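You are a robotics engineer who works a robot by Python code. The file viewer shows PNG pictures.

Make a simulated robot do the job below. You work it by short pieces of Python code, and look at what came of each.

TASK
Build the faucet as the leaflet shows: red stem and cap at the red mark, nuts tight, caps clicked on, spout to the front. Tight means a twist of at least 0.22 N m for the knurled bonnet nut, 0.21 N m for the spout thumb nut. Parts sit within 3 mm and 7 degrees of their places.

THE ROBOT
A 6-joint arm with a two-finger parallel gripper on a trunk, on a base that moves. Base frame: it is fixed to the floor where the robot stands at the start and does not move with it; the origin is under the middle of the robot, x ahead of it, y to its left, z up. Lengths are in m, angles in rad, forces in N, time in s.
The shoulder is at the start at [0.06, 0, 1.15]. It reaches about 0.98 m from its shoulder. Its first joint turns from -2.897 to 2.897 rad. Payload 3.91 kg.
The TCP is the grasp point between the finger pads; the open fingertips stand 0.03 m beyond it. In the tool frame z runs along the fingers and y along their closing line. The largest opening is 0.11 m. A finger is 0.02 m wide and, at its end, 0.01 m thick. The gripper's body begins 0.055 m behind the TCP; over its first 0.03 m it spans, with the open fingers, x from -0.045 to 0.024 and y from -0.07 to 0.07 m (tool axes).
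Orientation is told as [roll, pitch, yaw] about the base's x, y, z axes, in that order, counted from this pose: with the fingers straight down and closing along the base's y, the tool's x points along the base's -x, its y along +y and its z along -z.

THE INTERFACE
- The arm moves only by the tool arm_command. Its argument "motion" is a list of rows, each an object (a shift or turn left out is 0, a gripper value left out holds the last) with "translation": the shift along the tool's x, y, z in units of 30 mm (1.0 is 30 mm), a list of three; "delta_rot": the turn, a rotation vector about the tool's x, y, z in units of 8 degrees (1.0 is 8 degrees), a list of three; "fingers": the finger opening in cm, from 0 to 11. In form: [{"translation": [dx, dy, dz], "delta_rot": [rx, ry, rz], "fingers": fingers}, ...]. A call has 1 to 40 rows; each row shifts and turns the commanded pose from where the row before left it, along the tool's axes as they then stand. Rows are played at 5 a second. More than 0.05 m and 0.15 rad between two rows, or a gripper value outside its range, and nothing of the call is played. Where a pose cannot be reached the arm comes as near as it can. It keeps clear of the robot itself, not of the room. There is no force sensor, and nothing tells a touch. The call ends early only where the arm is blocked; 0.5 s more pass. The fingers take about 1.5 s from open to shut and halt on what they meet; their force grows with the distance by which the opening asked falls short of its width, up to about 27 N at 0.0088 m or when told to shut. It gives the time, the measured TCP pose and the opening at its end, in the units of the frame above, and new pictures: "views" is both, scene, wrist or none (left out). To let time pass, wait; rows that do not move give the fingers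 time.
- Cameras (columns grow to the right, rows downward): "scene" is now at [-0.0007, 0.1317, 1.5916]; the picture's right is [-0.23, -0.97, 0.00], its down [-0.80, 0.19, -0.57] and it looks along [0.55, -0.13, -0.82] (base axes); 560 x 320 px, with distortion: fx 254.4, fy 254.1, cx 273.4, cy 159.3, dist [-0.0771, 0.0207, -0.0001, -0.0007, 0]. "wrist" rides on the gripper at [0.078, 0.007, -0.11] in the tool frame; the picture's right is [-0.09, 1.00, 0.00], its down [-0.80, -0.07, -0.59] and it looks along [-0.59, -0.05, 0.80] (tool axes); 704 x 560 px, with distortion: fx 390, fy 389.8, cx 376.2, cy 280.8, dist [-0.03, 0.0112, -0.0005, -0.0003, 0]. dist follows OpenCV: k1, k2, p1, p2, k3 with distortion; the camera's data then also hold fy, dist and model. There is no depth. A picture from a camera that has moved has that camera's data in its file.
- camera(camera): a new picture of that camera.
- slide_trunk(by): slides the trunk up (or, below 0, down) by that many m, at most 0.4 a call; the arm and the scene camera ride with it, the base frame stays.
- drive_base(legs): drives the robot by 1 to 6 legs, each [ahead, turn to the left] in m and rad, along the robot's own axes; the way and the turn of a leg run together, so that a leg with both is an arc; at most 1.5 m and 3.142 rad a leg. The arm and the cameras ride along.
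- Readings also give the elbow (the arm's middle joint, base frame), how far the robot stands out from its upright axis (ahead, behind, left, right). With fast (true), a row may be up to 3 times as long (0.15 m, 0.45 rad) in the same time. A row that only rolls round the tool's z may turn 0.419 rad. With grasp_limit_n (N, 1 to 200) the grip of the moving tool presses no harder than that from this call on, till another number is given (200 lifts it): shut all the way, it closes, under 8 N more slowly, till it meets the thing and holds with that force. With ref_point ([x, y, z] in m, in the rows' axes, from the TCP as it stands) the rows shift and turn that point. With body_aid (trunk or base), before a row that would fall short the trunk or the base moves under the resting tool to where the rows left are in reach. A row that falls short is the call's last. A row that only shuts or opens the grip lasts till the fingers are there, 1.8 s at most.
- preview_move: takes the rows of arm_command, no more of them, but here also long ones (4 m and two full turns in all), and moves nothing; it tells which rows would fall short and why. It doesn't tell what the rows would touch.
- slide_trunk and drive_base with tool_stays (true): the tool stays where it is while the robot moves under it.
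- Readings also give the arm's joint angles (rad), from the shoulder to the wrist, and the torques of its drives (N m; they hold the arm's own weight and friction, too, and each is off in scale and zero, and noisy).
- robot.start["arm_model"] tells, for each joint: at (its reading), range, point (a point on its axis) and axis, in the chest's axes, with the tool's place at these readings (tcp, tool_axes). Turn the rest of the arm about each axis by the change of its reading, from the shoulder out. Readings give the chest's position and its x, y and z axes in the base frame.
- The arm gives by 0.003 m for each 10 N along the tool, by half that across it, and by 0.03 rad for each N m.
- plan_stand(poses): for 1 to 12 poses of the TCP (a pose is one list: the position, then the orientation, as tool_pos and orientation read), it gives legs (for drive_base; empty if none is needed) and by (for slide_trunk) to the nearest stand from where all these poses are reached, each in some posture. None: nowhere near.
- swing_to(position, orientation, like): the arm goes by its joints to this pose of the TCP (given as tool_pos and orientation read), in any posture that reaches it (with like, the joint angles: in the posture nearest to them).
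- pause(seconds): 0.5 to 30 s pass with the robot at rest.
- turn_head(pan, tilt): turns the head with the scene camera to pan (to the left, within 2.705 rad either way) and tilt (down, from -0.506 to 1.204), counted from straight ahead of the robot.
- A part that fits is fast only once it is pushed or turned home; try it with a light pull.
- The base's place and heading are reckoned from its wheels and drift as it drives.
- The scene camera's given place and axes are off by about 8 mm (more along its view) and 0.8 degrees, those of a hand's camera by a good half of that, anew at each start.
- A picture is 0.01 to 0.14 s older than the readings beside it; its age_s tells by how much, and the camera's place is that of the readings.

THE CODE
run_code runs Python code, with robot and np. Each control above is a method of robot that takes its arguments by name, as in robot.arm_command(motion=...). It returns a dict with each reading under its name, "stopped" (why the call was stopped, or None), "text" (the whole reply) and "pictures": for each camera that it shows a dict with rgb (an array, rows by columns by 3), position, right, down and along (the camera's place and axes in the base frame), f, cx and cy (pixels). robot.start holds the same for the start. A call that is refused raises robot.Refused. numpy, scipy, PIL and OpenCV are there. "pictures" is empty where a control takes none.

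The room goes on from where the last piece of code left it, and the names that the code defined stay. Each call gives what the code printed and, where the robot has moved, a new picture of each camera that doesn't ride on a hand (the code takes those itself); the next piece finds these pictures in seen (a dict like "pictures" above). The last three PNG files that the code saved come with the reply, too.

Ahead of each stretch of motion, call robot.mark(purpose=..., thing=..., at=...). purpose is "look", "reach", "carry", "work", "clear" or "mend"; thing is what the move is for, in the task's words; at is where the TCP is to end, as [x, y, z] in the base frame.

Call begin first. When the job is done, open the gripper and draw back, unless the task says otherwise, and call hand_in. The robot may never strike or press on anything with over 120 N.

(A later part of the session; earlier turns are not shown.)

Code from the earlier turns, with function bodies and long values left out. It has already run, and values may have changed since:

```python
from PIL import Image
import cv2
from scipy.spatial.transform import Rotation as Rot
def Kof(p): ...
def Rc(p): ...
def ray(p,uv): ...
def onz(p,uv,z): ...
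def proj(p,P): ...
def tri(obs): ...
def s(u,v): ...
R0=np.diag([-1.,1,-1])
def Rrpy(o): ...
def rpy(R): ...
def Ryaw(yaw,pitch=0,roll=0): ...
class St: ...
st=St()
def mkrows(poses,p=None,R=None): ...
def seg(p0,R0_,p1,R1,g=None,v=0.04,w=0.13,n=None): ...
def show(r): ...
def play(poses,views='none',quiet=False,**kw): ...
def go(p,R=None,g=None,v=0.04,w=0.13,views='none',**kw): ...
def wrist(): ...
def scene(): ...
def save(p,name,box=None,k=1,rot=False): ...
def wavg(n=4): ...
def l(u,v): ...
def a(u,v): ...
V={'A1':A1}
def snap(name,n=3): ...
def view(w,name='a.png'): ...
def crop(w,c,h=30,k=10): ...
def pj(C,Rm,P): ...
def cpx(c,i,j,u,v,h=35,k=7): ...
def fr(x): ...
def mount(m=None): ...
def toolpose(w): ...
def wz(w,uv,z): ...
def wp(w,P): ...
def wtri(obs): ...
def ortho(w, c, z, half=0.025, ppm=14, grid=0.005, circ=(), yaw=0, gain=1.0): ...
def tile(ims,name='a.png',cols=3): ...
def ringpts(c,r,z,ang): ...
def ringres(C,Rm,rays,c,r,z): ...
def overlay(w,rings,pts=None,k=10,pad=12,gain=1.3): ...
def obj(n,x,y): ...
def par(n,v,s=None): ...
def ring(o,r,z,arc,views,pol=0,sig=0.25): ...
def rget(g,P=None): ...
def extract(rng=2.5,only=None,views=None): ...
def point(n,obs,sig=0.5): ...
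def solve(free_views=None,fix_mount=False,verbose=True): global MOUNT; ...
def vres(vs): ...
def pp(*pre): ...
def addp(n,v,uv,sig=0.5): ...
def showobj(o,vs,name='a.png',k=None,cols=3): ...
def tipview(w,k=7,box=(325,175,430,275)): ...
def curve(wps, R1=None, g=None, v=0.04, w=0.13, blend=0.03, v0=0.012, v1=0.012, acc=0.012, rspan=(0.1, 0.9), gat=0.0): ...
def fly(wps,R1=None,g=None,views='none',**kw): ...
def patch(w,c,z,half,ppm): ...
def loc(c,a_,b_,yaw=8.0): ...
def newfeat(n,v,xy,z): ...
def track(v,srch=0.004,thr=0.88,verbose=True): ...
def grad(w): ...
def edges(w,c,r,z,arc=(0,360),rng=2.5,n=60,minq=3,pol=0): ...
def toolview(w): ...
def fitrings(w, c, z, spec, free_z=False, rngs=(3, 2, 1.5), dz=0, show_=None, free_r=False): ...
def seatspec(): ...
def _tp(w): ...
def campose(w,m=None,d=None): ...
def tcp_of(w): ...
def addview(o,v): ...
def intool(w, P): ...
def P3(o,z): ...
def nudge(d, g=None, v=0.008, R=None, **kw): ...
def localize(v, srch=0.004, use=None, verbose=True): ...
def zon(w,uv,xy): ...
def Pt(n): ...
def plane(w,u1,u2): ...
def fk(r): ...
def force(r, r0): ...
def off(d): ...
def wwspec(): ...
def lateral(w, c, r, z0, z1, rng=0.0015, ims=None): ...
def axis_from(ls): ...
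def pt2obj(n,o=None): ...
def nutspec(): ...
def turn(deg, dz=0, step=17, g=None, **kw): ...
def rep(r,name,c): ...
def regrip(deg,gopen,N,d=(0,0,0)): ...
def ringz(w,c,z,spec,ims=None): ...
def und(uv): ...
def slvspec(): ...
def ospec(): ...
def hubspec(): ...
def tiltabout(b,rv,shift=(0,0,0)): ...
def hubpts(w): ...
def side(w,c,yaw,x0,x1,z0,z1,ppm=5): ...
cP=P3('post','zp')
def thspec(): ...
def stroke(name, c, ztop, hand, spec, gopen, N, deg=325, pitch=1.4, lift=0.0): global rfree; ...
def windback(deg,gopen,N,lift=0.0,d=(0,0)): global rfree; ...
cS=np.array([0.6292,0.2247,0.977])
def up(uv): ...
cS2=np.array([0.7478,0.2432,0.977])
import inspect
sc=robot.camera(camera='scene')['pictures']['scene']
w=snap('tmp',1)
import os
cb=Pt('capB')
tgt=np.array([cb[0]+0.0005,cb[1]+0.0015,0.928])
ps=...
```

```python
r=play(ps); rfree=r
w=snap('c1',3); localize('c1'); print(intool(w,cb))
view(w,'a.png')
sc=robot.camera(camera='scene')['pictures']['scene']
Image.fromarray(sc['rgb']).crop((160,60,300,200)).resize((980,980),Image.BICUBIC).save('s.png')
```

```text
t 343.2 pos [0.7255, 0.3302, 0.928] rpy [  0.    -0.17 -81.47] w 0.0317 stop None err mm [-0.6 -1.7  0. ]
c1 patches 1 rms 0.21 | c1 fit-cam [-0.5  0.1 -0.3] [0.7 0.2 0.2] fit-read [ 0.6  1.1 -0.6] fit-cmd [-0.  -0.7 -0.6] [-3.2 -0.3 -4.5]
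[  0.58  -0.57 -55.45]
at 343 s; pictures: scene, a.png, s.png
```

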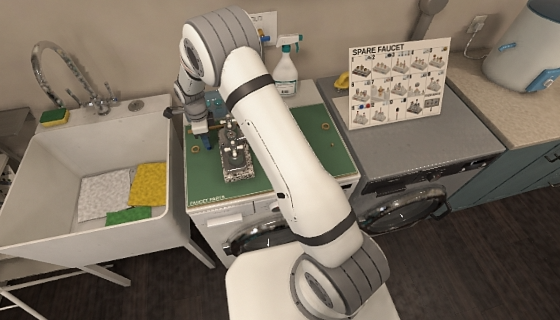

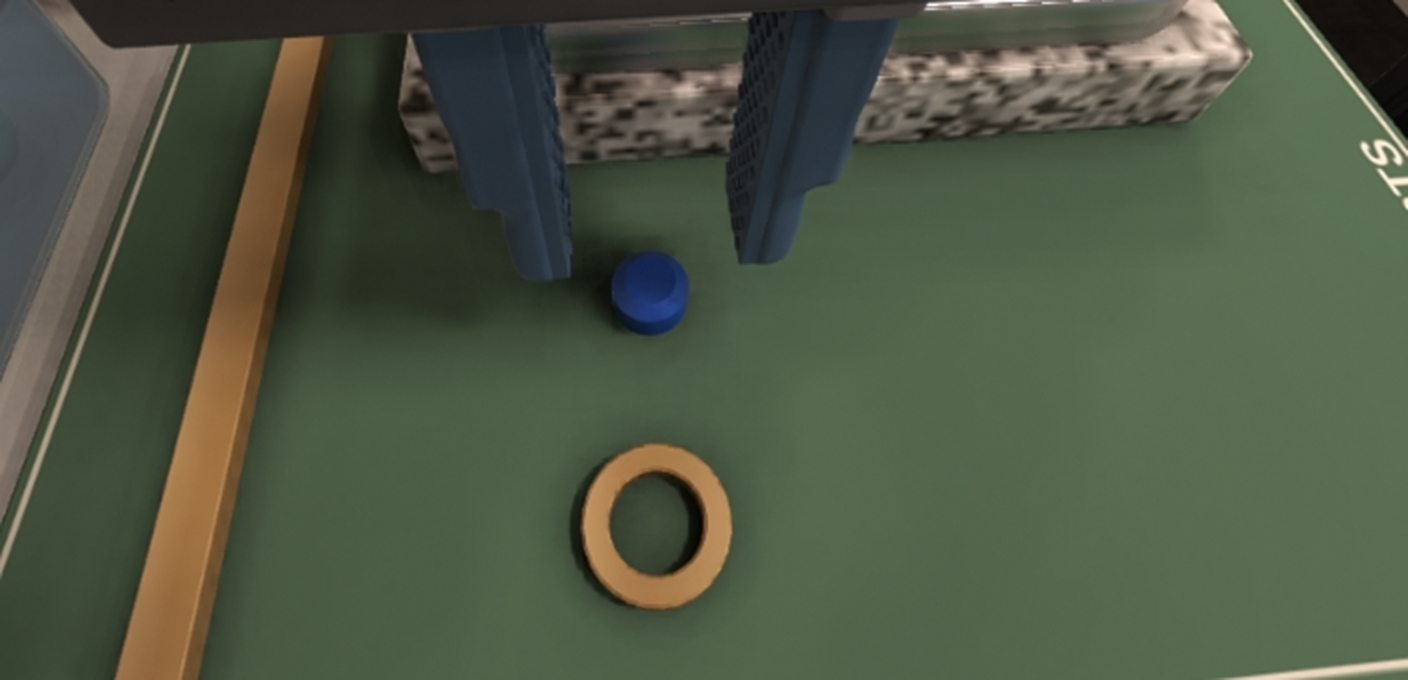

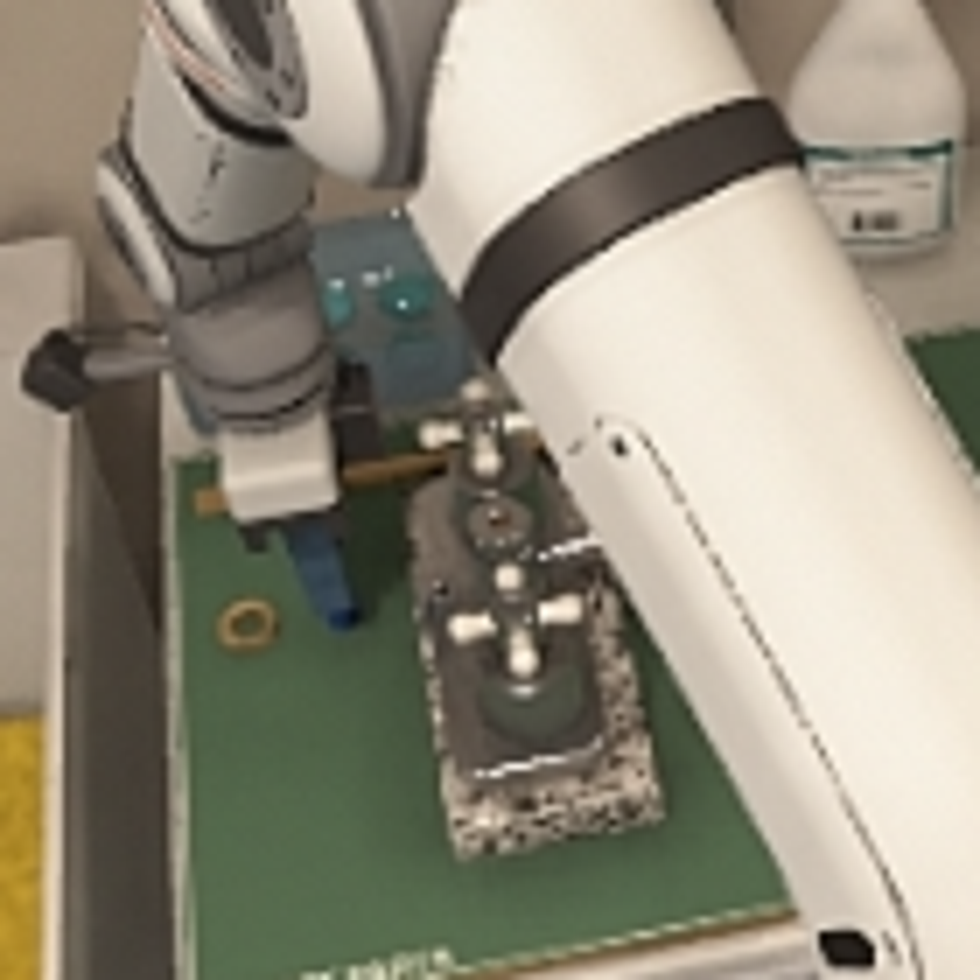

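```python
ims=[]
w=V['c1']
for spec in ([(0.0085,0,(-70,70),0)],):
    print(fitrings(w,cb,0.862,spec,free_r=True,show_=ims))
x=wp(w,cb)[0]; print(x)
ims.append(Image.fromarray((255*(w['rgb']/255.)**(1/1.8)).astype(np.uint8)).crop((int(x[0])-30,int(x[1])-36,int(x[0])+30,int(x[1])+24)).resize((720,720),Image.BICUBIC).rotate(180))
print(fitrings(w,cb,0.872,[(0.0057,0,(0,360),0)],free_r=True,show_=ims,rngs=(2,1.5,1)))
tile(ims,'a.png',3)
```

```text
(array([0.726 , 0.331 , 0.862 , 0.0005]), 0.1, 24)
[377.6872 199.5946]
(array([0.726 , 0.3304, 0.872 , 0.0003]), 0.24, 55)
at 343 s; pictures: none, as the robot has not moved
```

```python
ims=[]
xb=fitrings(w,cb,0.862,[(0.009,0,(-70,70),0)],show_=ims); print(xb)
xt=fitrings(w,cb,0.872,[(0.006,0,(0,360),0)],show_=ims,rngs=(2,1.5,1)); print(xt)
print(ringz(w,xb[0],0.872,[(0.006,0,(0,360),0)]))
ims.append(Image.fromarray((255*(w['rgb']/255.)**(1/1.8)).astype(np.uint8)).crop((int(x[0])-30,int(x[1])-36,int(x[0])+30,int(x[1])+24)).resize((600,600),Image.BICUBIC).rotate(180))
tile(ims,'a.png',3)
print(intool(w,xb[0]),intool(w,xt[0]))
```

```text
(array([0.726, 0.331, 0.862]), 0.1, 24)
(array([0.726 , 0.3304, 0.872 ]), 0.23, 55)
(np.float64(873.4), 0.26)
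[  0.02  -0.09 -65.35] [  0.69  -0.2  -55.36]
at 343 s; pictures: a.png
```

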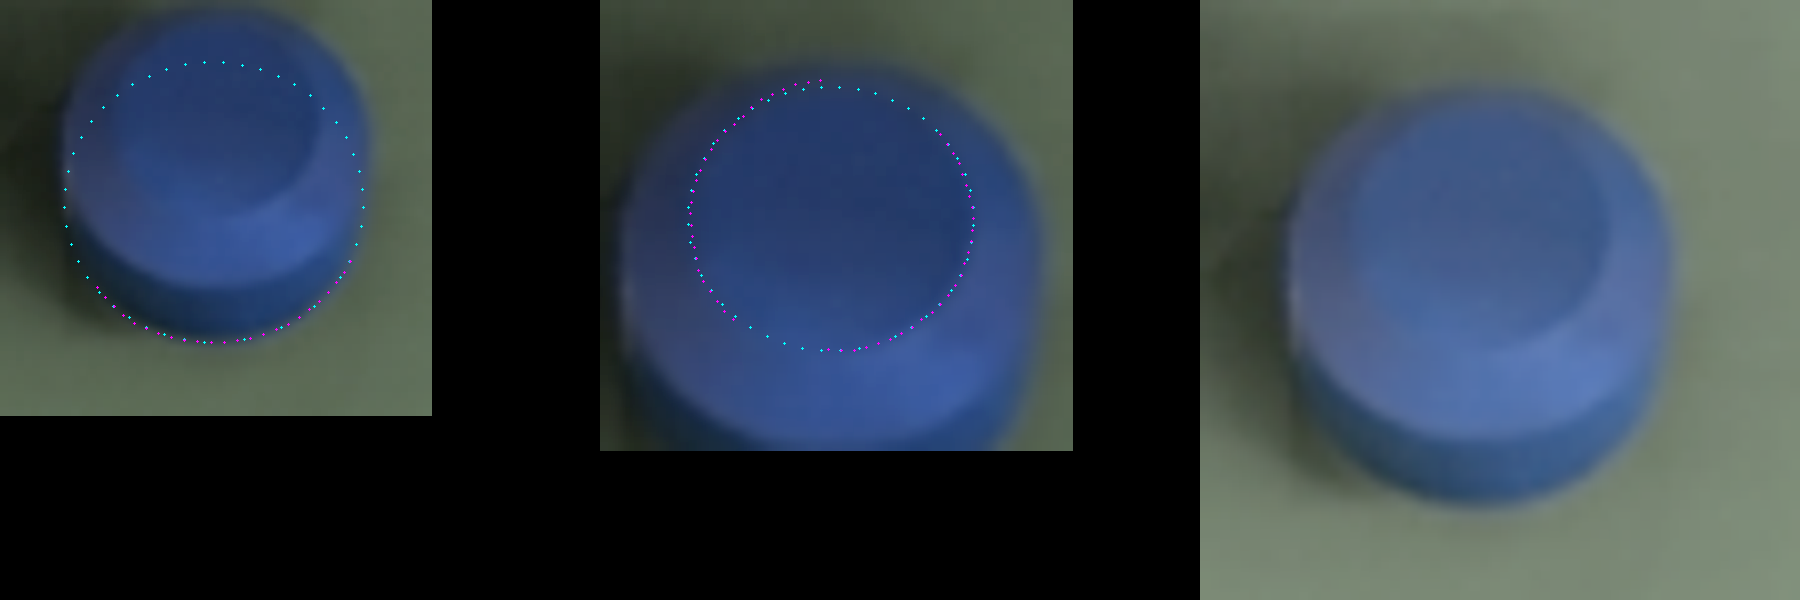

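```python
print(ringz(w,xb[0],0.870,[(0.009,0,(-60,60),0)]))
r=fly([st.p+off([0.2,-0.1,-33.4])],v=0.015,v0=0.008,v1=0.004,acc=0.004)
w=snap('c2',2); localize('c2'); ims=[]
xb2=fitrings(w,xb[0],0.862,[(0.009,0,(-70,70),0),(0.006,0.0114,(0,360),0)],free_z=True,show_=ims); print(xb2,intool(w,xb2[0]),force(r,rfree)[0])
ims.append(tipview(w)); tile(ims,'a.png',2)
```

```text
(np.float64(870.32), 0.12)
t 344.4 pos [0.7268, 0.3314, 0.8952] rpy [  0.11  -0.17 -81.47] w 0.0317 stop None err mm [ 0.8 -0.3  0.6]
c2 patches 0 rms None | c2 fit-cam [-0.   0.2  0.4] [ 0.3 -0.9 -1.1] fit-read [ 0.  -0.2 -0.4] fit-cmd [ 0.8 -0.5  0.2] [-3.  -1.5 -3.7]
(array([0.7267, 0.3303, 0.8616]), 0.17, 94) [  0.8   -0.33 -33.24] [-0.6 -0.8  0.7]
at 344 s; pictures: scene, a.png
```

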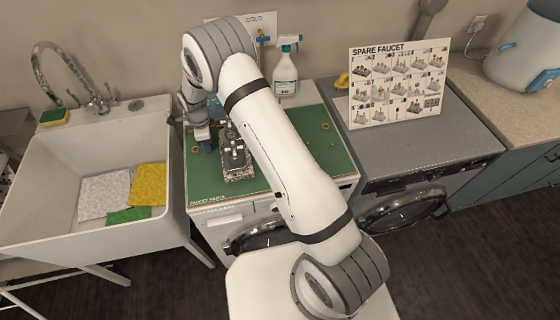

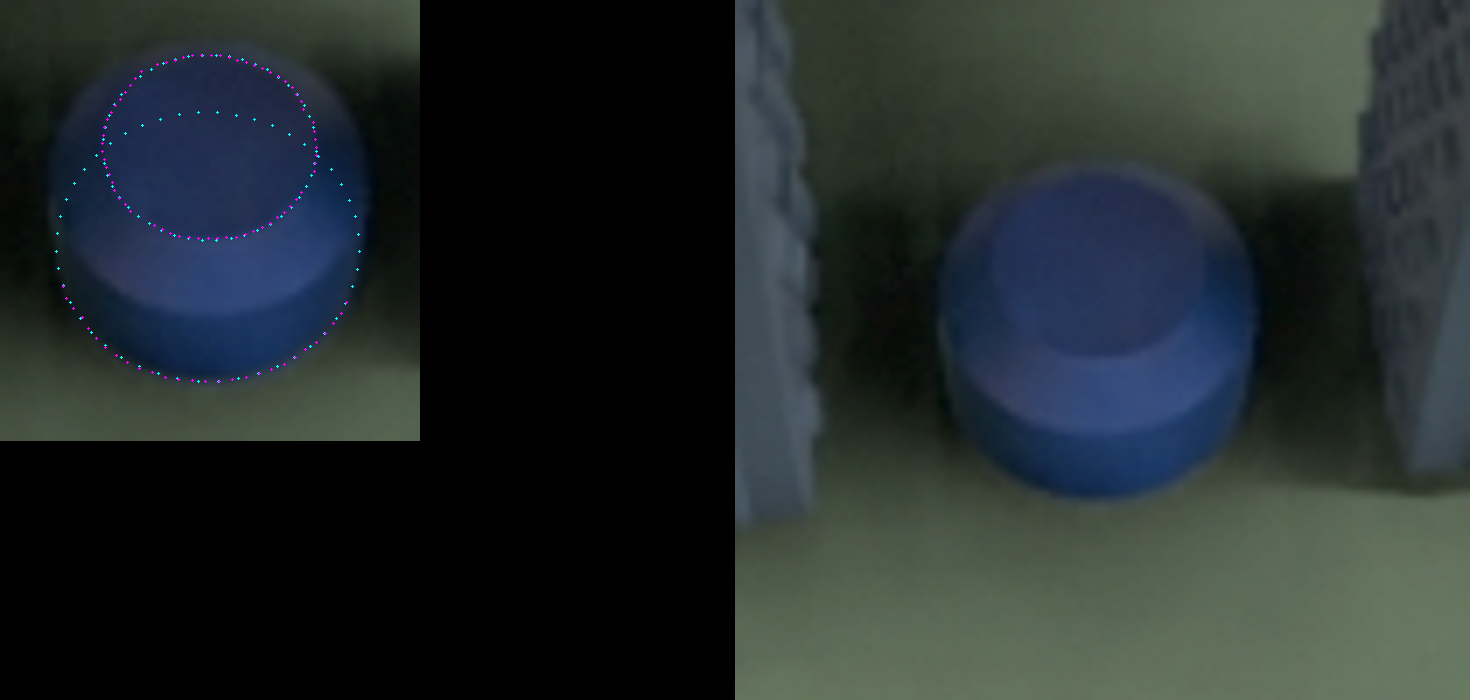

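```python
r=play([(st.p,st.R,0)],grasp_limit_n=24)
w=snap('c3',2); localize('c3',verbose=False); ims=[]
t=toolview(w); capspec=[(0.009,0,(-50,50),0),(0.009,0.0083,(-50,50),0),(0.006,0.0114,(0,360),0)]
xc=fitrings(t,[0.0005,0],-0.033,capspec,free_z=True,show_=ims); print(xc[0]*1e3,xc[1:])
ims.append(tipview(w)); tile(ims,'a.png',2)
```

```text
t 345.4 pos [0.7266, 0.3309, 0.8954] rpy [  0.     0.29 -81.36] w 0.017 stop None err mm [ 0.6 -0.8  0.8]
[  0.5904  -0.161  -32.628 ] (0.17, 98)
at 345 s; pictures: scene, a.png
```

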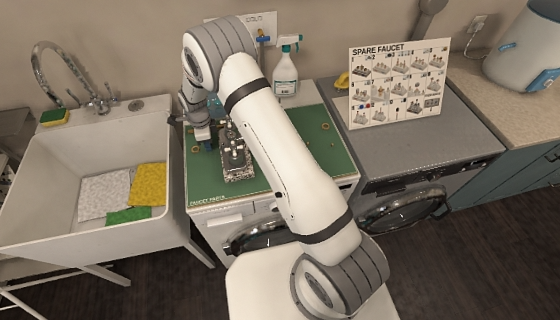

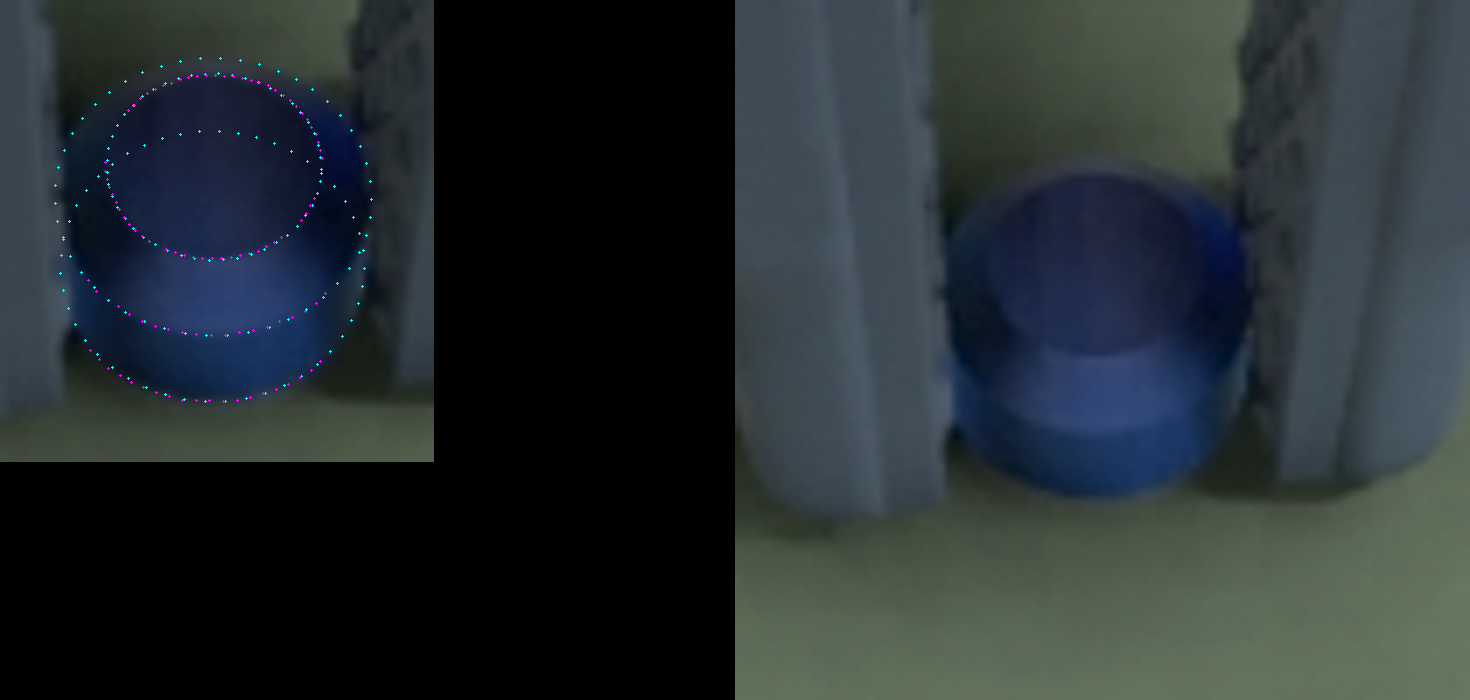

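```python
capb=xc[0]*1e3
robot.mark(purpose='carry',thing='blue cap',at=[0.7478,0.2432,1.015])
tgt=np.array([cS2[0],cS2[1],1.046])-off([capb[0],capb[1],0])+[0.0,0.0005,0]
r=fly([[st.p[0],st.p[1]+0.002,1.05],tgt],v=0.035,blend=0.035,v0=0.008,v1=0.006,acc=0.008); rfree=r
w=snap('c4',3); localize('c4'); t=toolview(w); ims=[]
xc=fitrings(t,capb[:2]/1e3,capb[2]/1e3,capspec,free_z=True,show_=ims); print(xc[0]*1e3,xc[1:])
print(intool(w,[cS2[0],cS2[1],0.988]))
view(w,'a.png'); tile([tipview(w,9,(325,140,430,275)),overlay(w,[(cS2,0.0107,0.9825),(cS2,0.0038,0.988)],k=12)],'b.png',2)
```

```text
t 347.8 pos [0.7477, 0.2414, 1.0469] rpy [  0.     0.29 -81.36] w 0.017 stop None err mm [-0.2 -2.9  0.9]
c4 patches 10 rms 0.62 | c4 fit-cam [ 0.   0.5 -0.1] [ 0.6  0.1 -1.5] fit-read [0.2 1.1 0.5] fit-cmd [-0.  -1.8  1.4] [ 5.6 -0.2 -2.6]
[  0.7811  -0.1703 -32.9715] (0.23, 100)
[ -0.38  -0.02 -59.45]
at 348 s; pictures: scene, a.png, b.png
```

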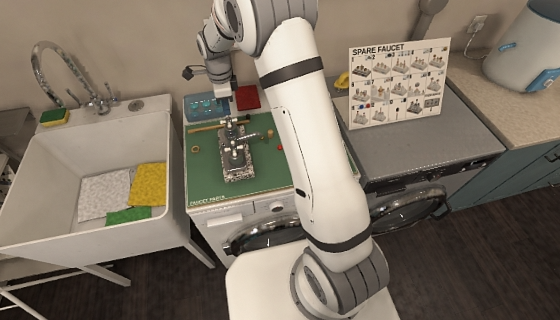

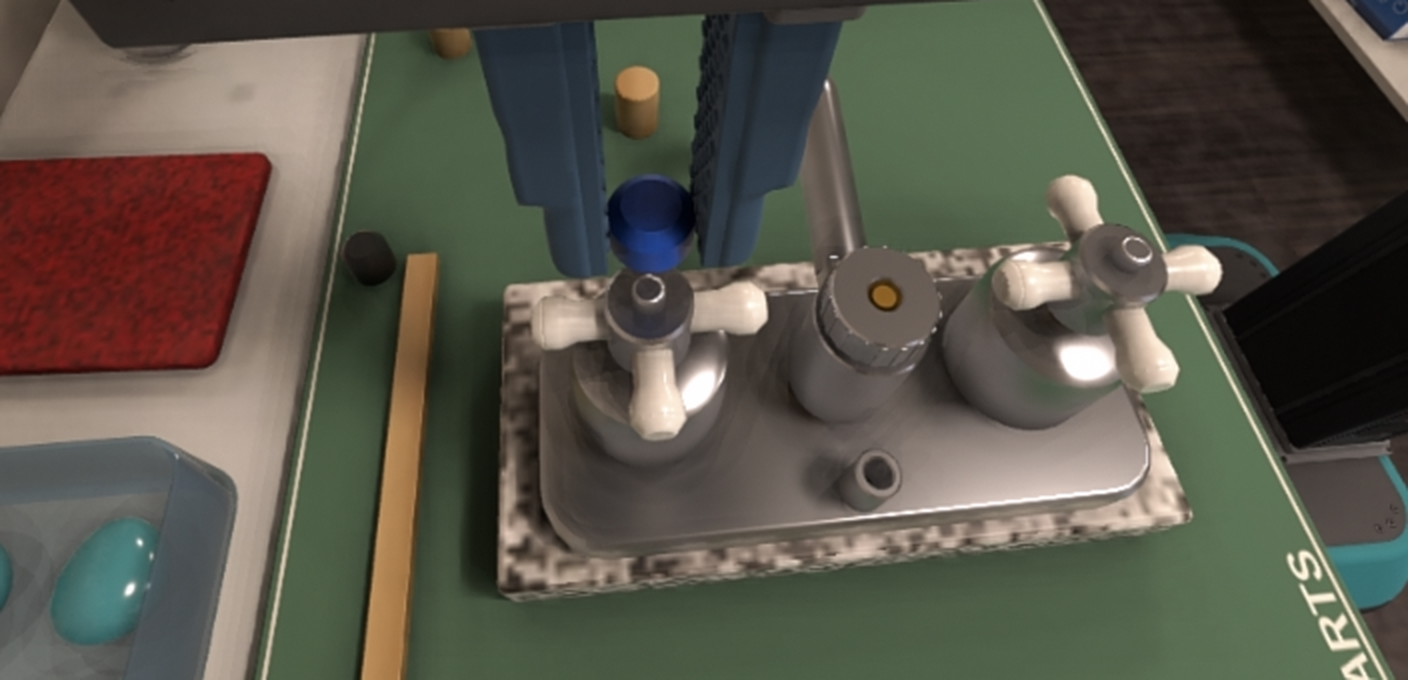

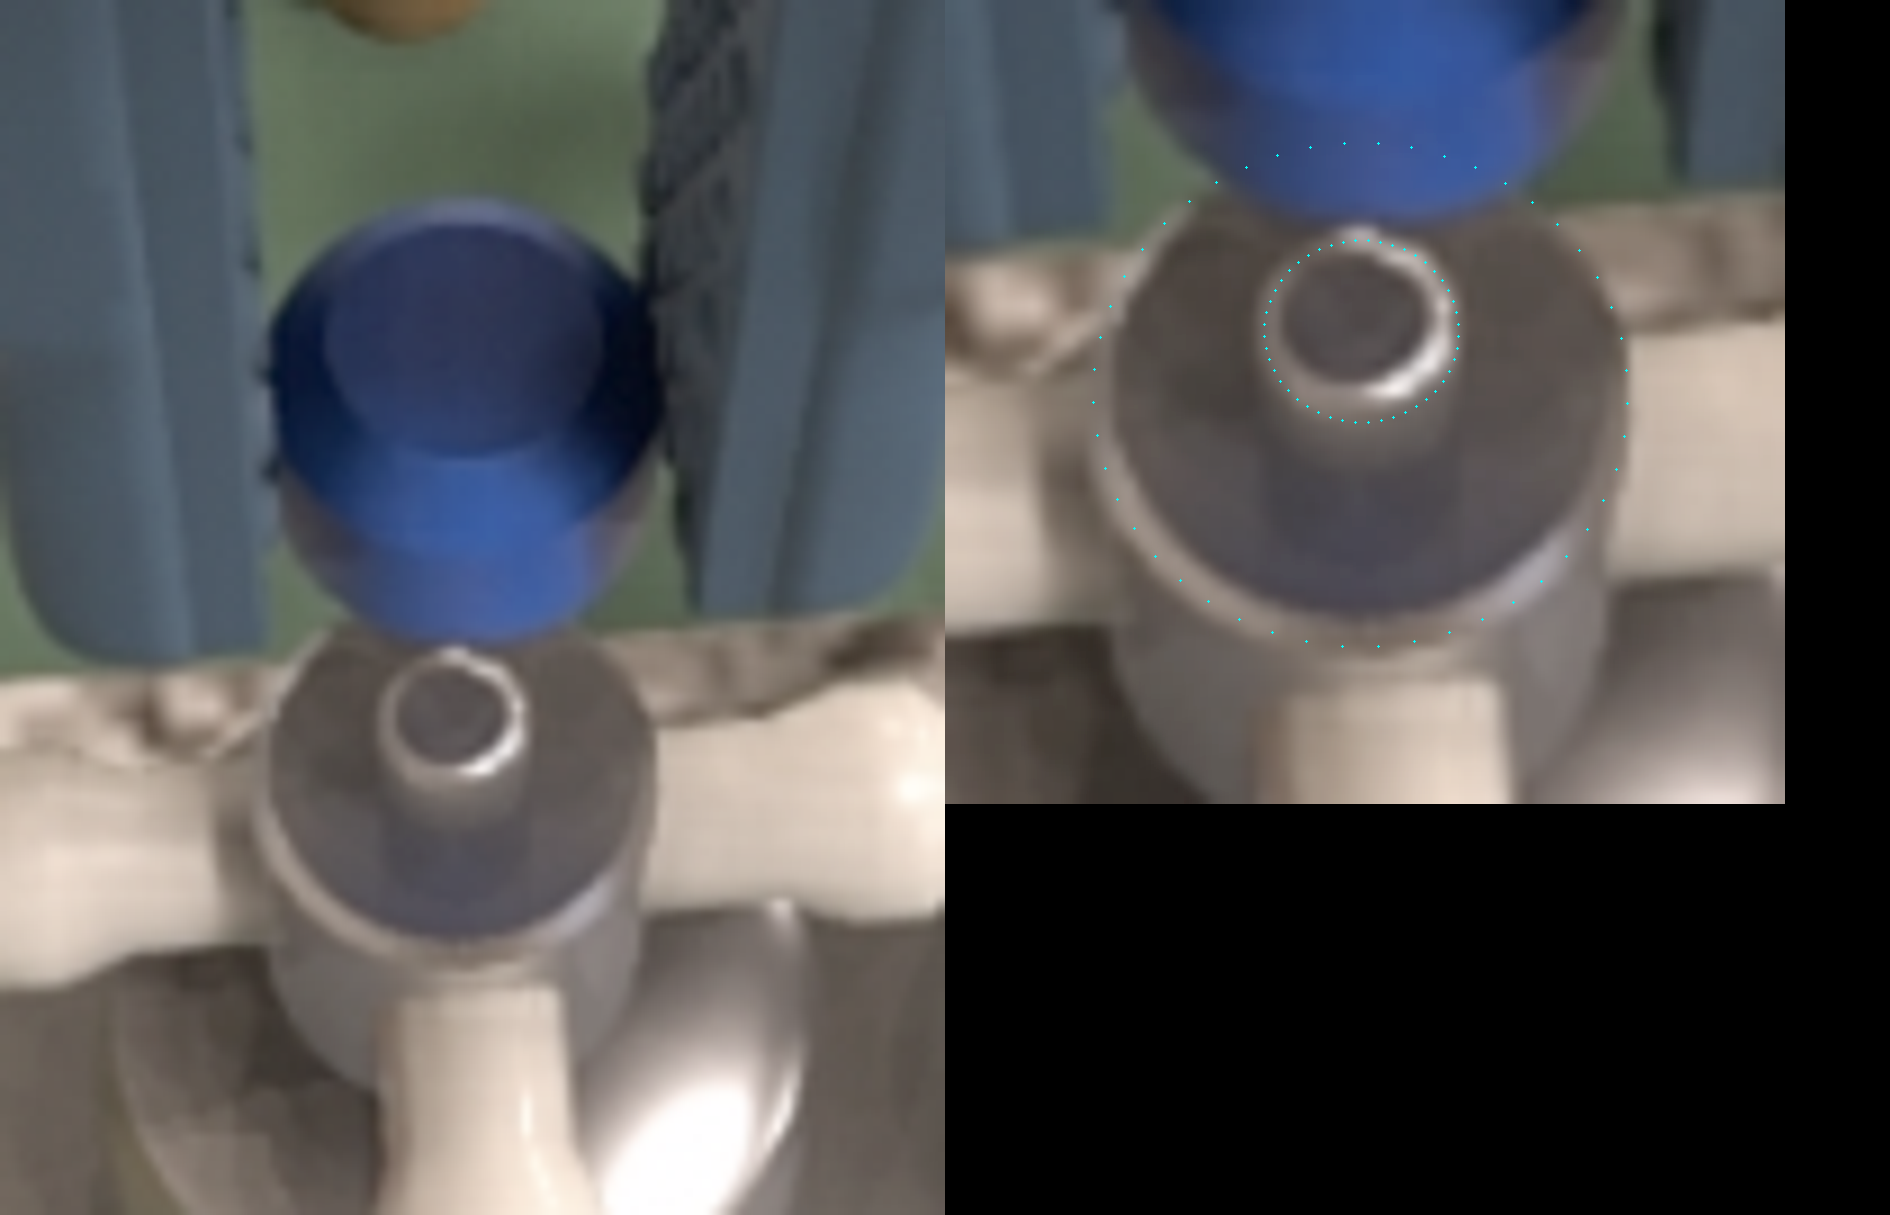

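```python
localize('tmp')
ims=[]
for v in ['c4','tmp']:
    for z in [0.9880,0.9895]:
        print(v,'pin',z,fitrings(V[v],cS2,z,[(0.003,0,(0,360),1)],free_r=True,show_=ims if z>0.989 else None,rngs=(2.5,1.5,1.2)))
    for z in [0.9825,0.984]:
        print(v,'hub',z,fitrings(V[v],cS2,z,[(0.0099,0,(-100,100),1)],free_r=True,show_=ims if z>0.983 else None,rngs=(2.5,1.5,1.2)))
tile(ims,'a.png',4)
print(fitrings(V['c4'],Pt('sock'),0.9305,[(0.004,0,(0,360),1)],free_r=True,show_=ims))
print(fitrings(V['c4'],cS,0.9895,[(0.003,0,(0,360),1)],free_r=True,show_=ims))
tile(ims[-2:],'b.png',2)
```

```text
tmp patches 7 rms 0.4 | tmp fit-cam [ 1.1  0.1 -0.6] [-0.7 -1.  -0.1] fit-read [-1.3 -0.7 -0.2] fit-cmd [-0.5 -1.7  5.8] [-0.1 -4.2 -5.4]
c4 pin 0.988 (array([ 0.7481,  0.2428,  0.988 , -0.0003]), 0.17, 72)
c4 pin 0.9895 (array([ 0.7481,  0.2434,  0.9895, -0.0003]), 0.17, 72)
c4 hub 0.9825 (array([0.7476, 0.2424, 0.9825, 0.0004]), 0.39, 37)
c4 hub 0.984 (array([0.7476, 0.2432, 0.984 , 0.0003]), 0.35, 36)
tmp pin 0.988 (array([ 0.7484,  0.244 ,  0.988 , -0.    ]), 0.26, 55)
tmp pin 0.9895 (array([ 0.7478,  0.2433,  0.9895, -0.0001]), 0.25, 55)
tmp hub 0.9825 (array([0.7506, 0.2452, 0.9825, 0.0028]), 0.45, 16)
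tmp hub 0.984 (array([ 0.7474,  0.2428,  0.984 , -0.0003]), 0.16, 19)
(array([0.6826, 0.2674, 0.9305, 0.0002]), 0.24, 72)
(array([ 0.6294,  0.2253,  0.9895, -0.0006]), 0.23, 72)
at 348 s; pictures: a.png, b.png
```

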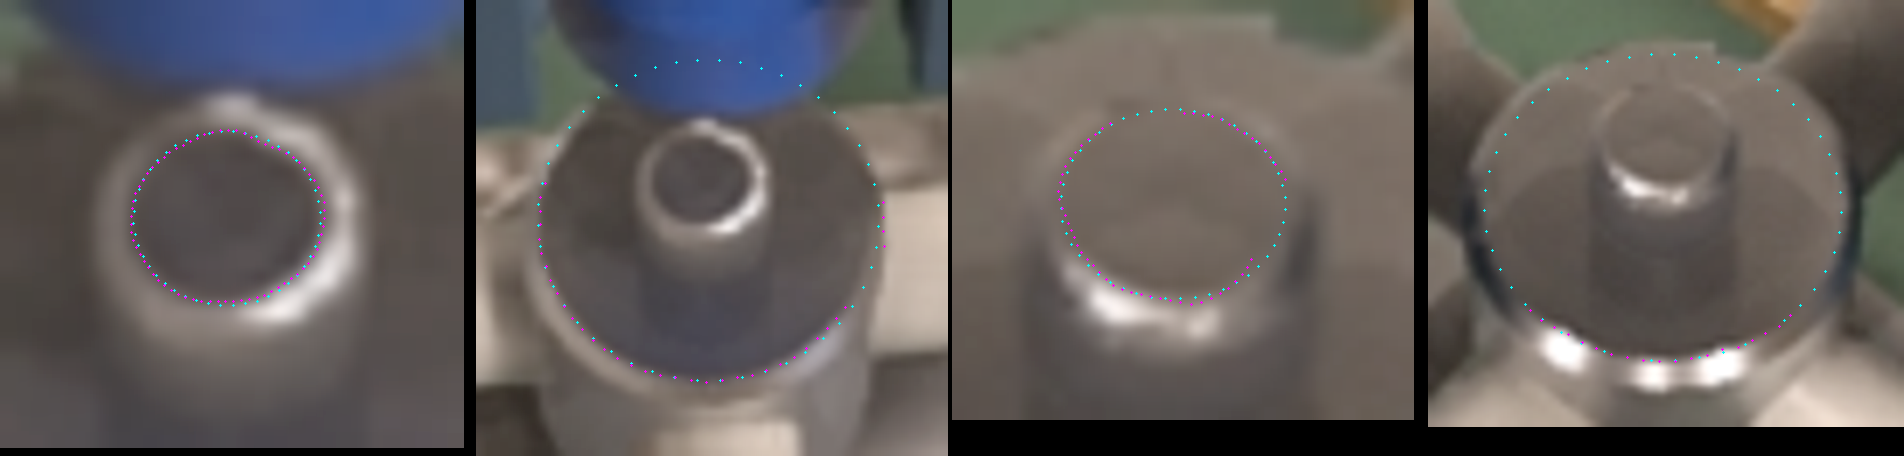

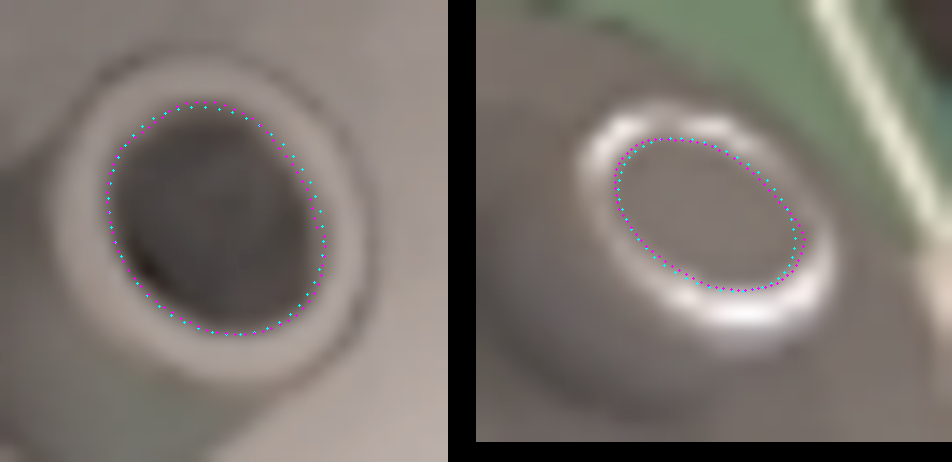

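```python
pinB=np.array([0.7480,0.2433,0.9894]); capb=np.array([0.7,-0.17,-32.8])
w=V['c4']; p,Rt=tcp_of(w); capw=p+Rt@R0@capb/1e3; d=pinB+[0,0,0.0015]-capw; print(d*1e3)
r=fly([st.p+d],v=0.012,v0=0.006,v1=0.003,acc=0.003); rfree=r
w=rep(r,'c5',pinB); ims=[]
print(fitrings(w,pinB,0.9838,[(0.0101,0,(-70,70),1)],show_=ims,rngs=(2.5,1.5,1.2)))
xh=fitrings(w,pinB,0.9838,[(0.0101,0,(-70,70),1)],rngs=(2.5,1.5,1.2))[0]; print(intool(w,xh))
print(fitrings(V['c4'],pinB,0.9838,[(0.0101,0,(-70,70),1)],rngs=(2.5,1.5,1.2)))
xc=fitrings(toolview(w),capb[:2]/1e3,capb[2]/1e3,capspec,free_z=True); print(xc[0]*1e3,xc[1:])
ims.append(tipview(w,8,(325,160,430,275))); tile(ims,'a.png',2)
```

```text
[  0.1942   1.3413 -23.743 ]
t 349.0 pos [0.7478, 0.2436, 1.0229] rpy [  0.     0.29 -81.36] w 0.017 stop None err mm [-0.3 -2.   0.6]
c5 F [0. 0. 0.] tau7 0.11 q7 1.826 tcp [0.7485 0.2438 1.0227] yaw lag mrad [ 3.5 -0.7 -3.4] axis [  0.56  -0.57 -33.26]
(array([0.7478, 0.2433, 0.9838]), 0.21, 28)
[  0.53  -0.81 -38.86]
(array([0.7478, 0.2432, 0.9838]), 0.17, 27)
[ -2.6037   0.2006 -25.991 ] (0.51, 97)
at 349 s; pictures: scene, a.png
```

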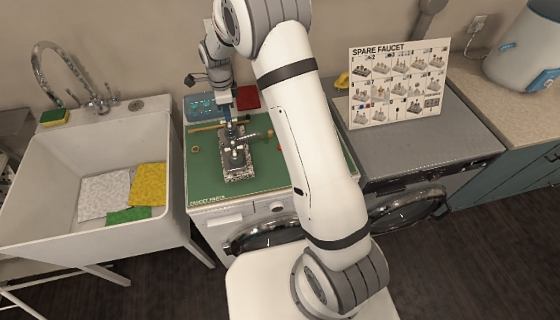

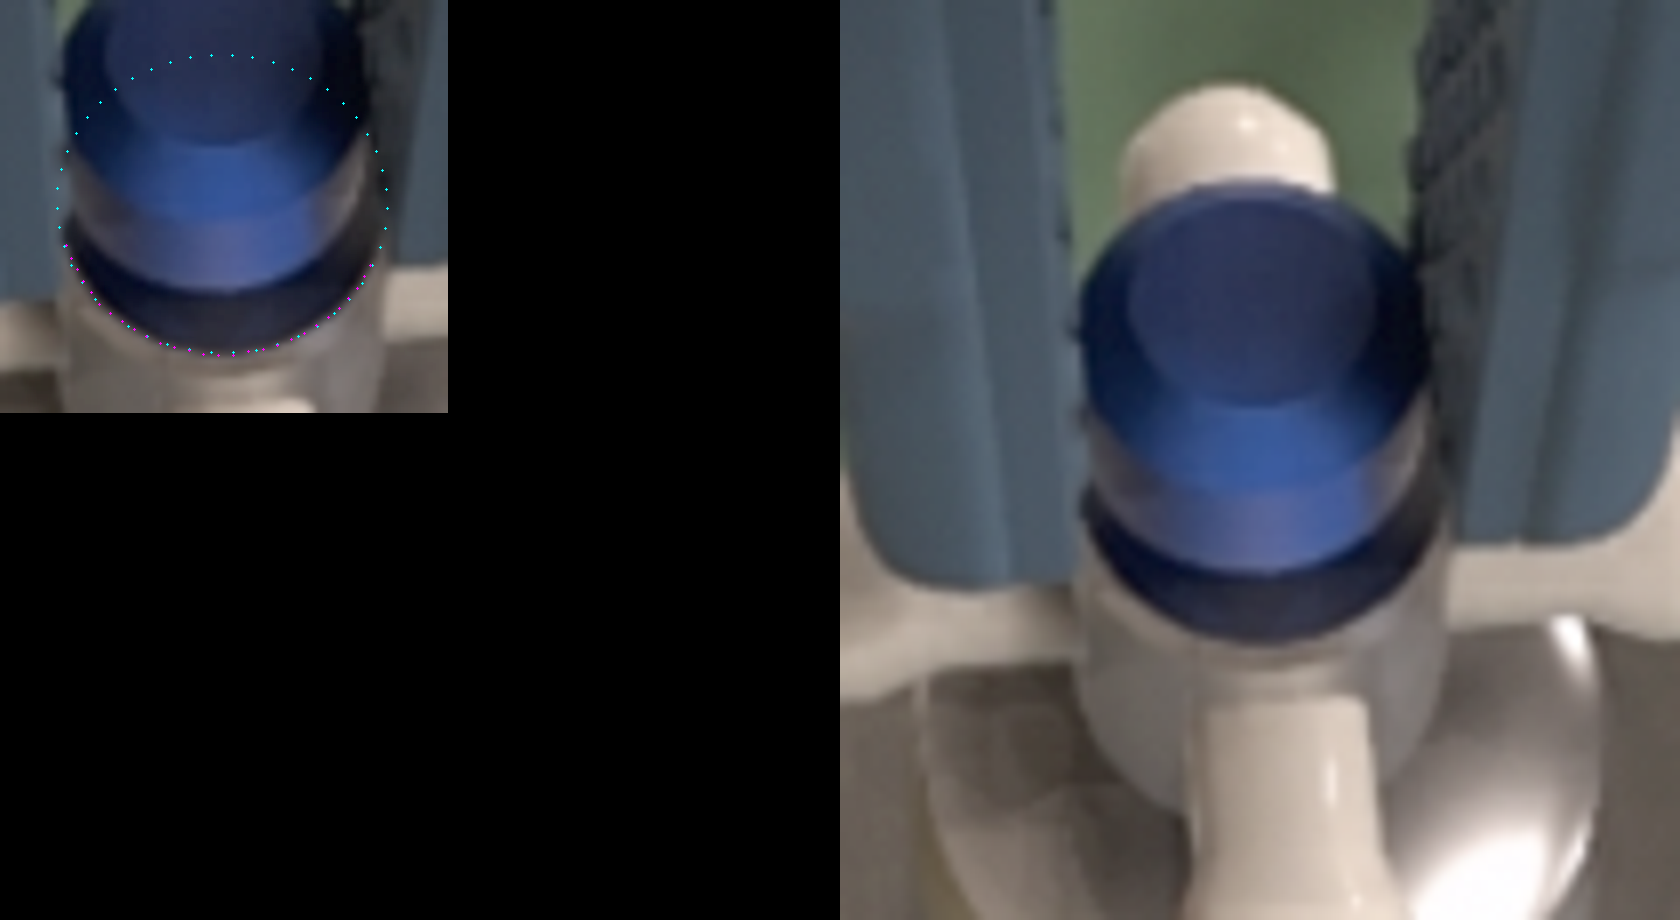

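```python
robot.mark(purpose='work',thing='blue cap',at=[0.748,0.2433,1.0166])
r=play([(st.p+off([-0.1,-0.45,-0.5]),st.R,None),(st.p+off([-0.1,-0.45,-3]),st.R,None),(st.p+off([-0.1,-0.45,-6]),st.R,None)])
def capz(w,ims=None):
    x=fitrings(toolview(w),capb[:2]/1e3,capb[2]/1e3,[(0.006,0.0114,(0,360),0)],rngs=(3,2,1.2),show_=ims); return (x[0]*1e3).round(2),x[1]
w=rep(r,'c6',pinB); print(capz(V['c5']),capz(w))
tile([tipview(V['c5'],8,(325,160,430,275)),tipview(w,8,(325,160,430,275))],'a.png',2)
```

```text
t 350.0 pos [0.7481, 0.2428, 1.0178] rpy [  0.     0.29 -81.36] w 0.017 stop None err mm [ 0.5 -2.9  1.5]
c6 F [ 0.4 -0.1 -0.7] tau7 0.06 q7 1.826 tcp [0.748  0.2438 1.0173] yaw lag mrad [ 4.4 -0.  -2.9] axis [  0.66  -0.08 -27.9 ]
(array([  0.75,  -0.16, -32.8 ]), 0.15) (array([  0.75,  -0.14, -32.8 ]), 0.12)
at 350 s; pictures: scene, a.png
```

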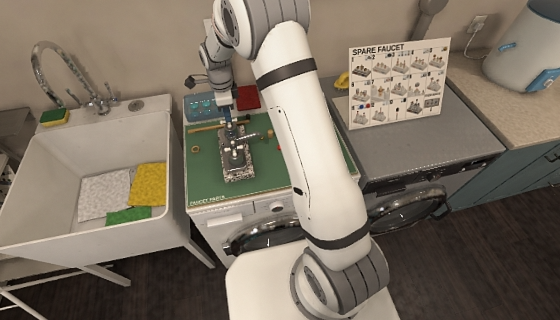

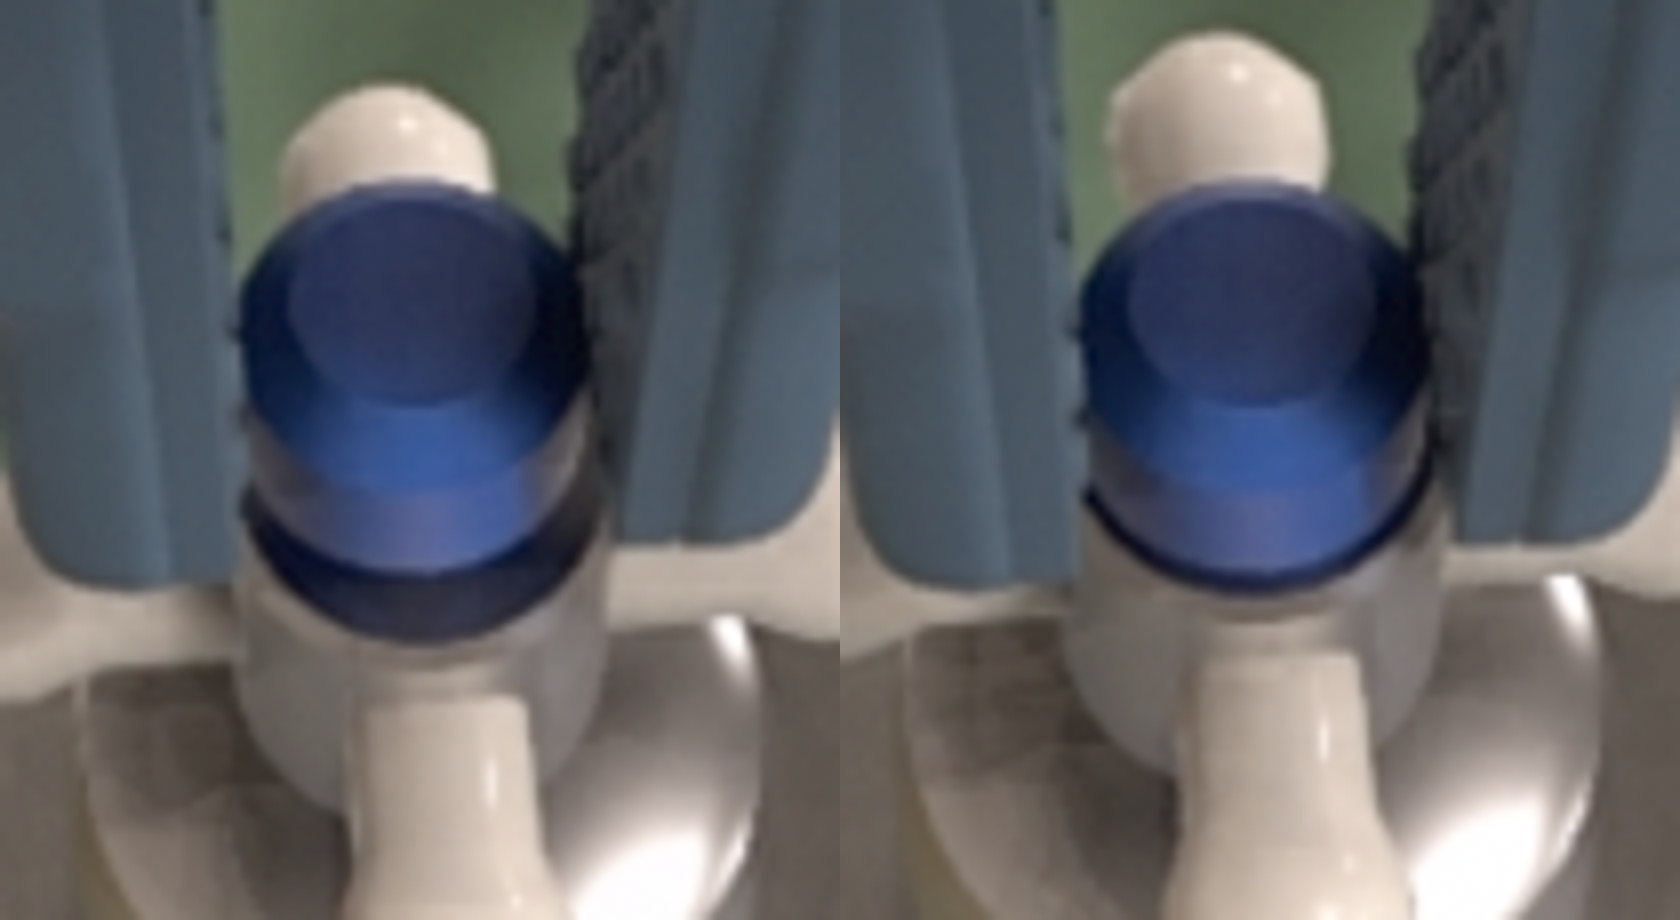

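```python
ims=[]
for i in range(3):
    r=nudge([0,0,-3.5],v=0.002,quiet=True)
    w=rep(r,'c7%d'%i,pinB); print('   ',r['tool_pos'],r['gripper_width'],capz(w)); ims.append(tipview(w,6,(325,160,430,275)))
    if abs(capz(w)[0][0]-0.75)>0.5 or abs(force(r,rfree)[0][2])>26: break
tile(ims,'a.png',3)
```

```text
c70 F [ 1.3  0.5 -6. ] tau7 0.04 q7 1.826 tcp [0.7477 0.2437 1.0161] yaw lag mrad [ 3.9 -1.8 -2.5] axis [  0.49   0.16 -26.73]
    [0.7473, 0.2427, 1.0164] 0.017 (array([  0.74,  -0.15, -32.8 ]), 0.13)
c71 F [  1.5   2.8 -12.7] tau7 0.1 q7 1.827 tcp [0.7477 0.2437 1.0161] yaw lag mrad [ 3.8 -2.6 -2.9] axis [  0.55   0.11 -26.68]
    [0.7473, 0.2427, 1.0163] 0.017 (array([  0.74,  -0.17, -32.8 ]), 0.12)
c72 F [  2.2   2.4 -17.6] tau7 0.05 q7 1.829 tcp [0.7478 0.2442 1.0147] yaw lag mrad [ 4.3 -5.  -3.2] axis [  1.05  -0.11 -25.33]
    [0.7481, 0.2443, 1.0146] 0.0172 (array([  1.46,  -0.14, -32.8 ]), 0.26)
at 352 s; pictures: scene, a.png
```

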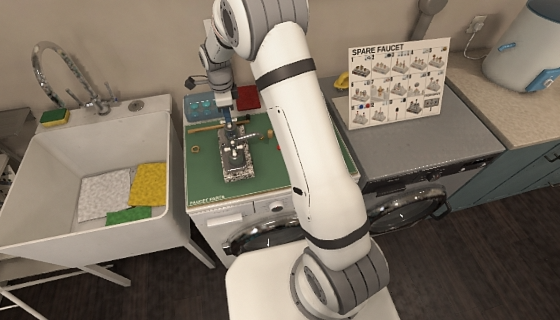

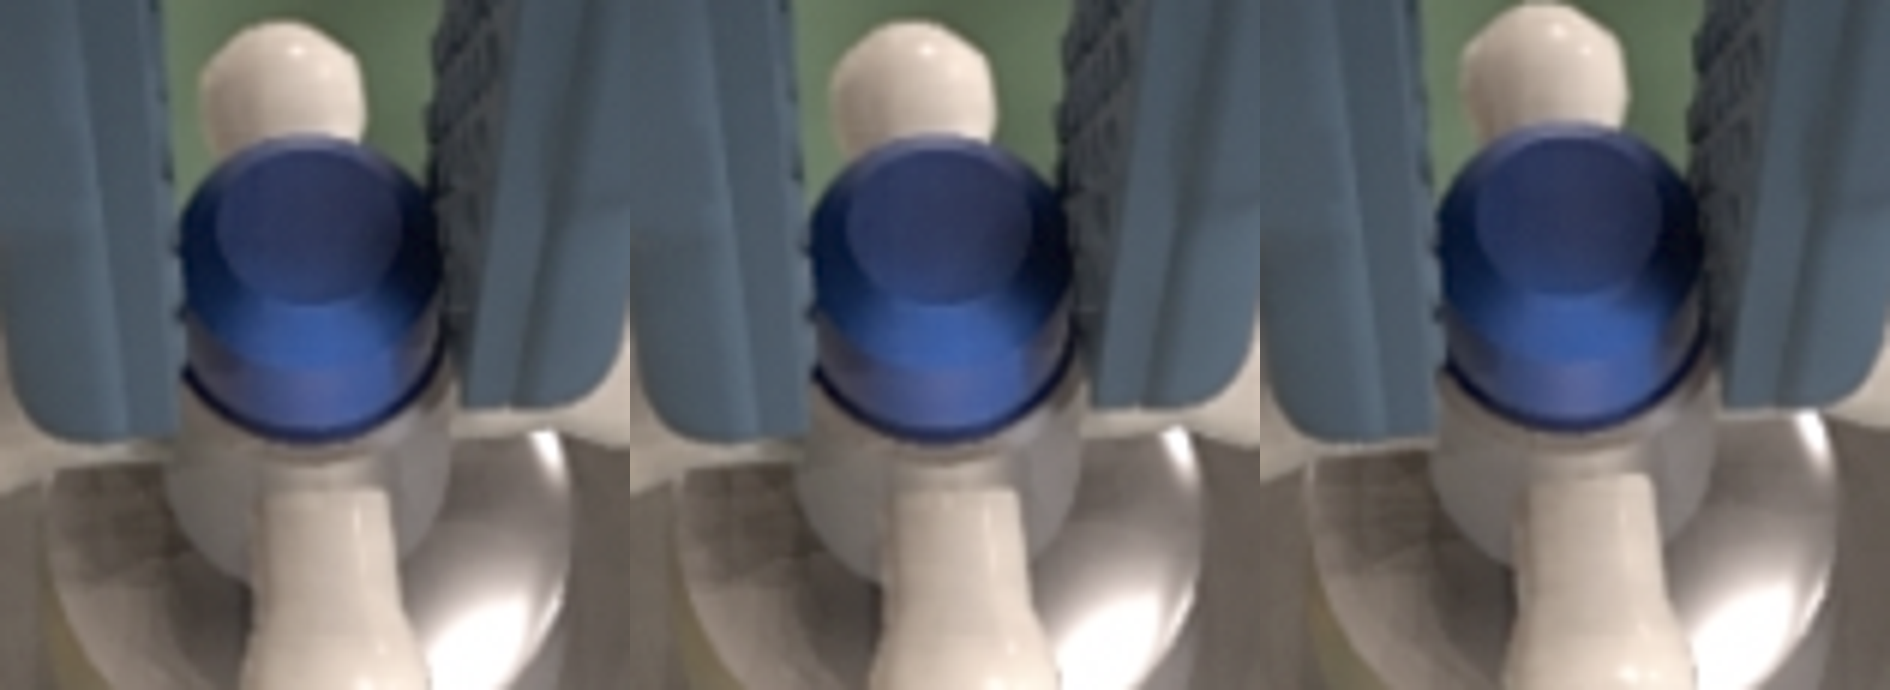

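```python
def shift(wa,wb,box,m=8,k=6):
    A=cv2.resize(wa['rgb'][box[1]:box[3],box[0]:box[2]].astype(np.float32),None,fx=k,fy=k,interpolation=cv2.INTER_CUBIC)
    B=cv2.resize(wb['rgb'][box[1]-m:box[3]+m,box[0]-m:box[2]+m].astype(np.float32),None,fx=k,fy=k,interpolation=cv2.INTER_CUBIC)
    M=cv2.matchTemplate(B,A,cv2.TM_CCOEFF_NORMED); i,j=np.unravel_index(M.argmax(),M.shape)
    if 0<i<M.shape[0]-1 and 0<j<M.shape[1]-1:
        i2=i+.5*(M[i-1,j]-M[i+1,j])/(M[i-1,j]-2*M[i,j]+M[i+1,j]); j2=j+.5*(M[i,j-1]-M[i,j+1])/(M[i,j-1]-2*M[i,j]+M[i,j+1])
    else: i2,j2=i,j
    return np.array([j2/k-m,i2/k-m]).round(2),round(float(M.max()),3)
capbox=(364,212,393,252); armbox=(362,172,388,198); nearball=(358,135,392,170)
for v in ['c6','c70','c71','c72']:
    print(v,'cap',shift(V['c70'],V[v],capbox),'arm',shift(V['c70'],V[v],armbox),'ball',shift(V['c70'],V[v],nearball))
# pixel shift per mm of height
t=toolview(w)
for P in ([0.0007,0,-0.0214],[-0.011,0,-0.035],[-0.025,0,-0.036]): print(wp(t,np.array(P)+[0,0,0.001])-wp(t,np.array(P)))
```

```text
c6 cap (array([-0.04, -0.08]), 0.996) arm (array([-0.19, -0.19]), 0.995) ball (array([-0.19,  0.1 ]), 0.999)
c70 cap (array([ 0.01, -0.06]), 0.998) arm (array([-0.  , -0.02]), 1.0) ball (array([0.02, 0.  ]), 1.0)
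c71 cap (array([-0.  , -0.05]), 0.997) arm (array([-0.05,  0.01]), 0.999) ball (array([-0.  ,  0.03]), 0.999)
c72 cap (array([0.08, 1.97]), 0.986) arm (array([-0.75,  2.15]), 0.99) ball (array([-0.75,  2.07]), 0.998)
[[-0.0205  1.2964]]
[[-0.0313  1.0431]]
[[-0.0502  0.9034]]
at 352 s; pictures: none, as the robot has not moved
```

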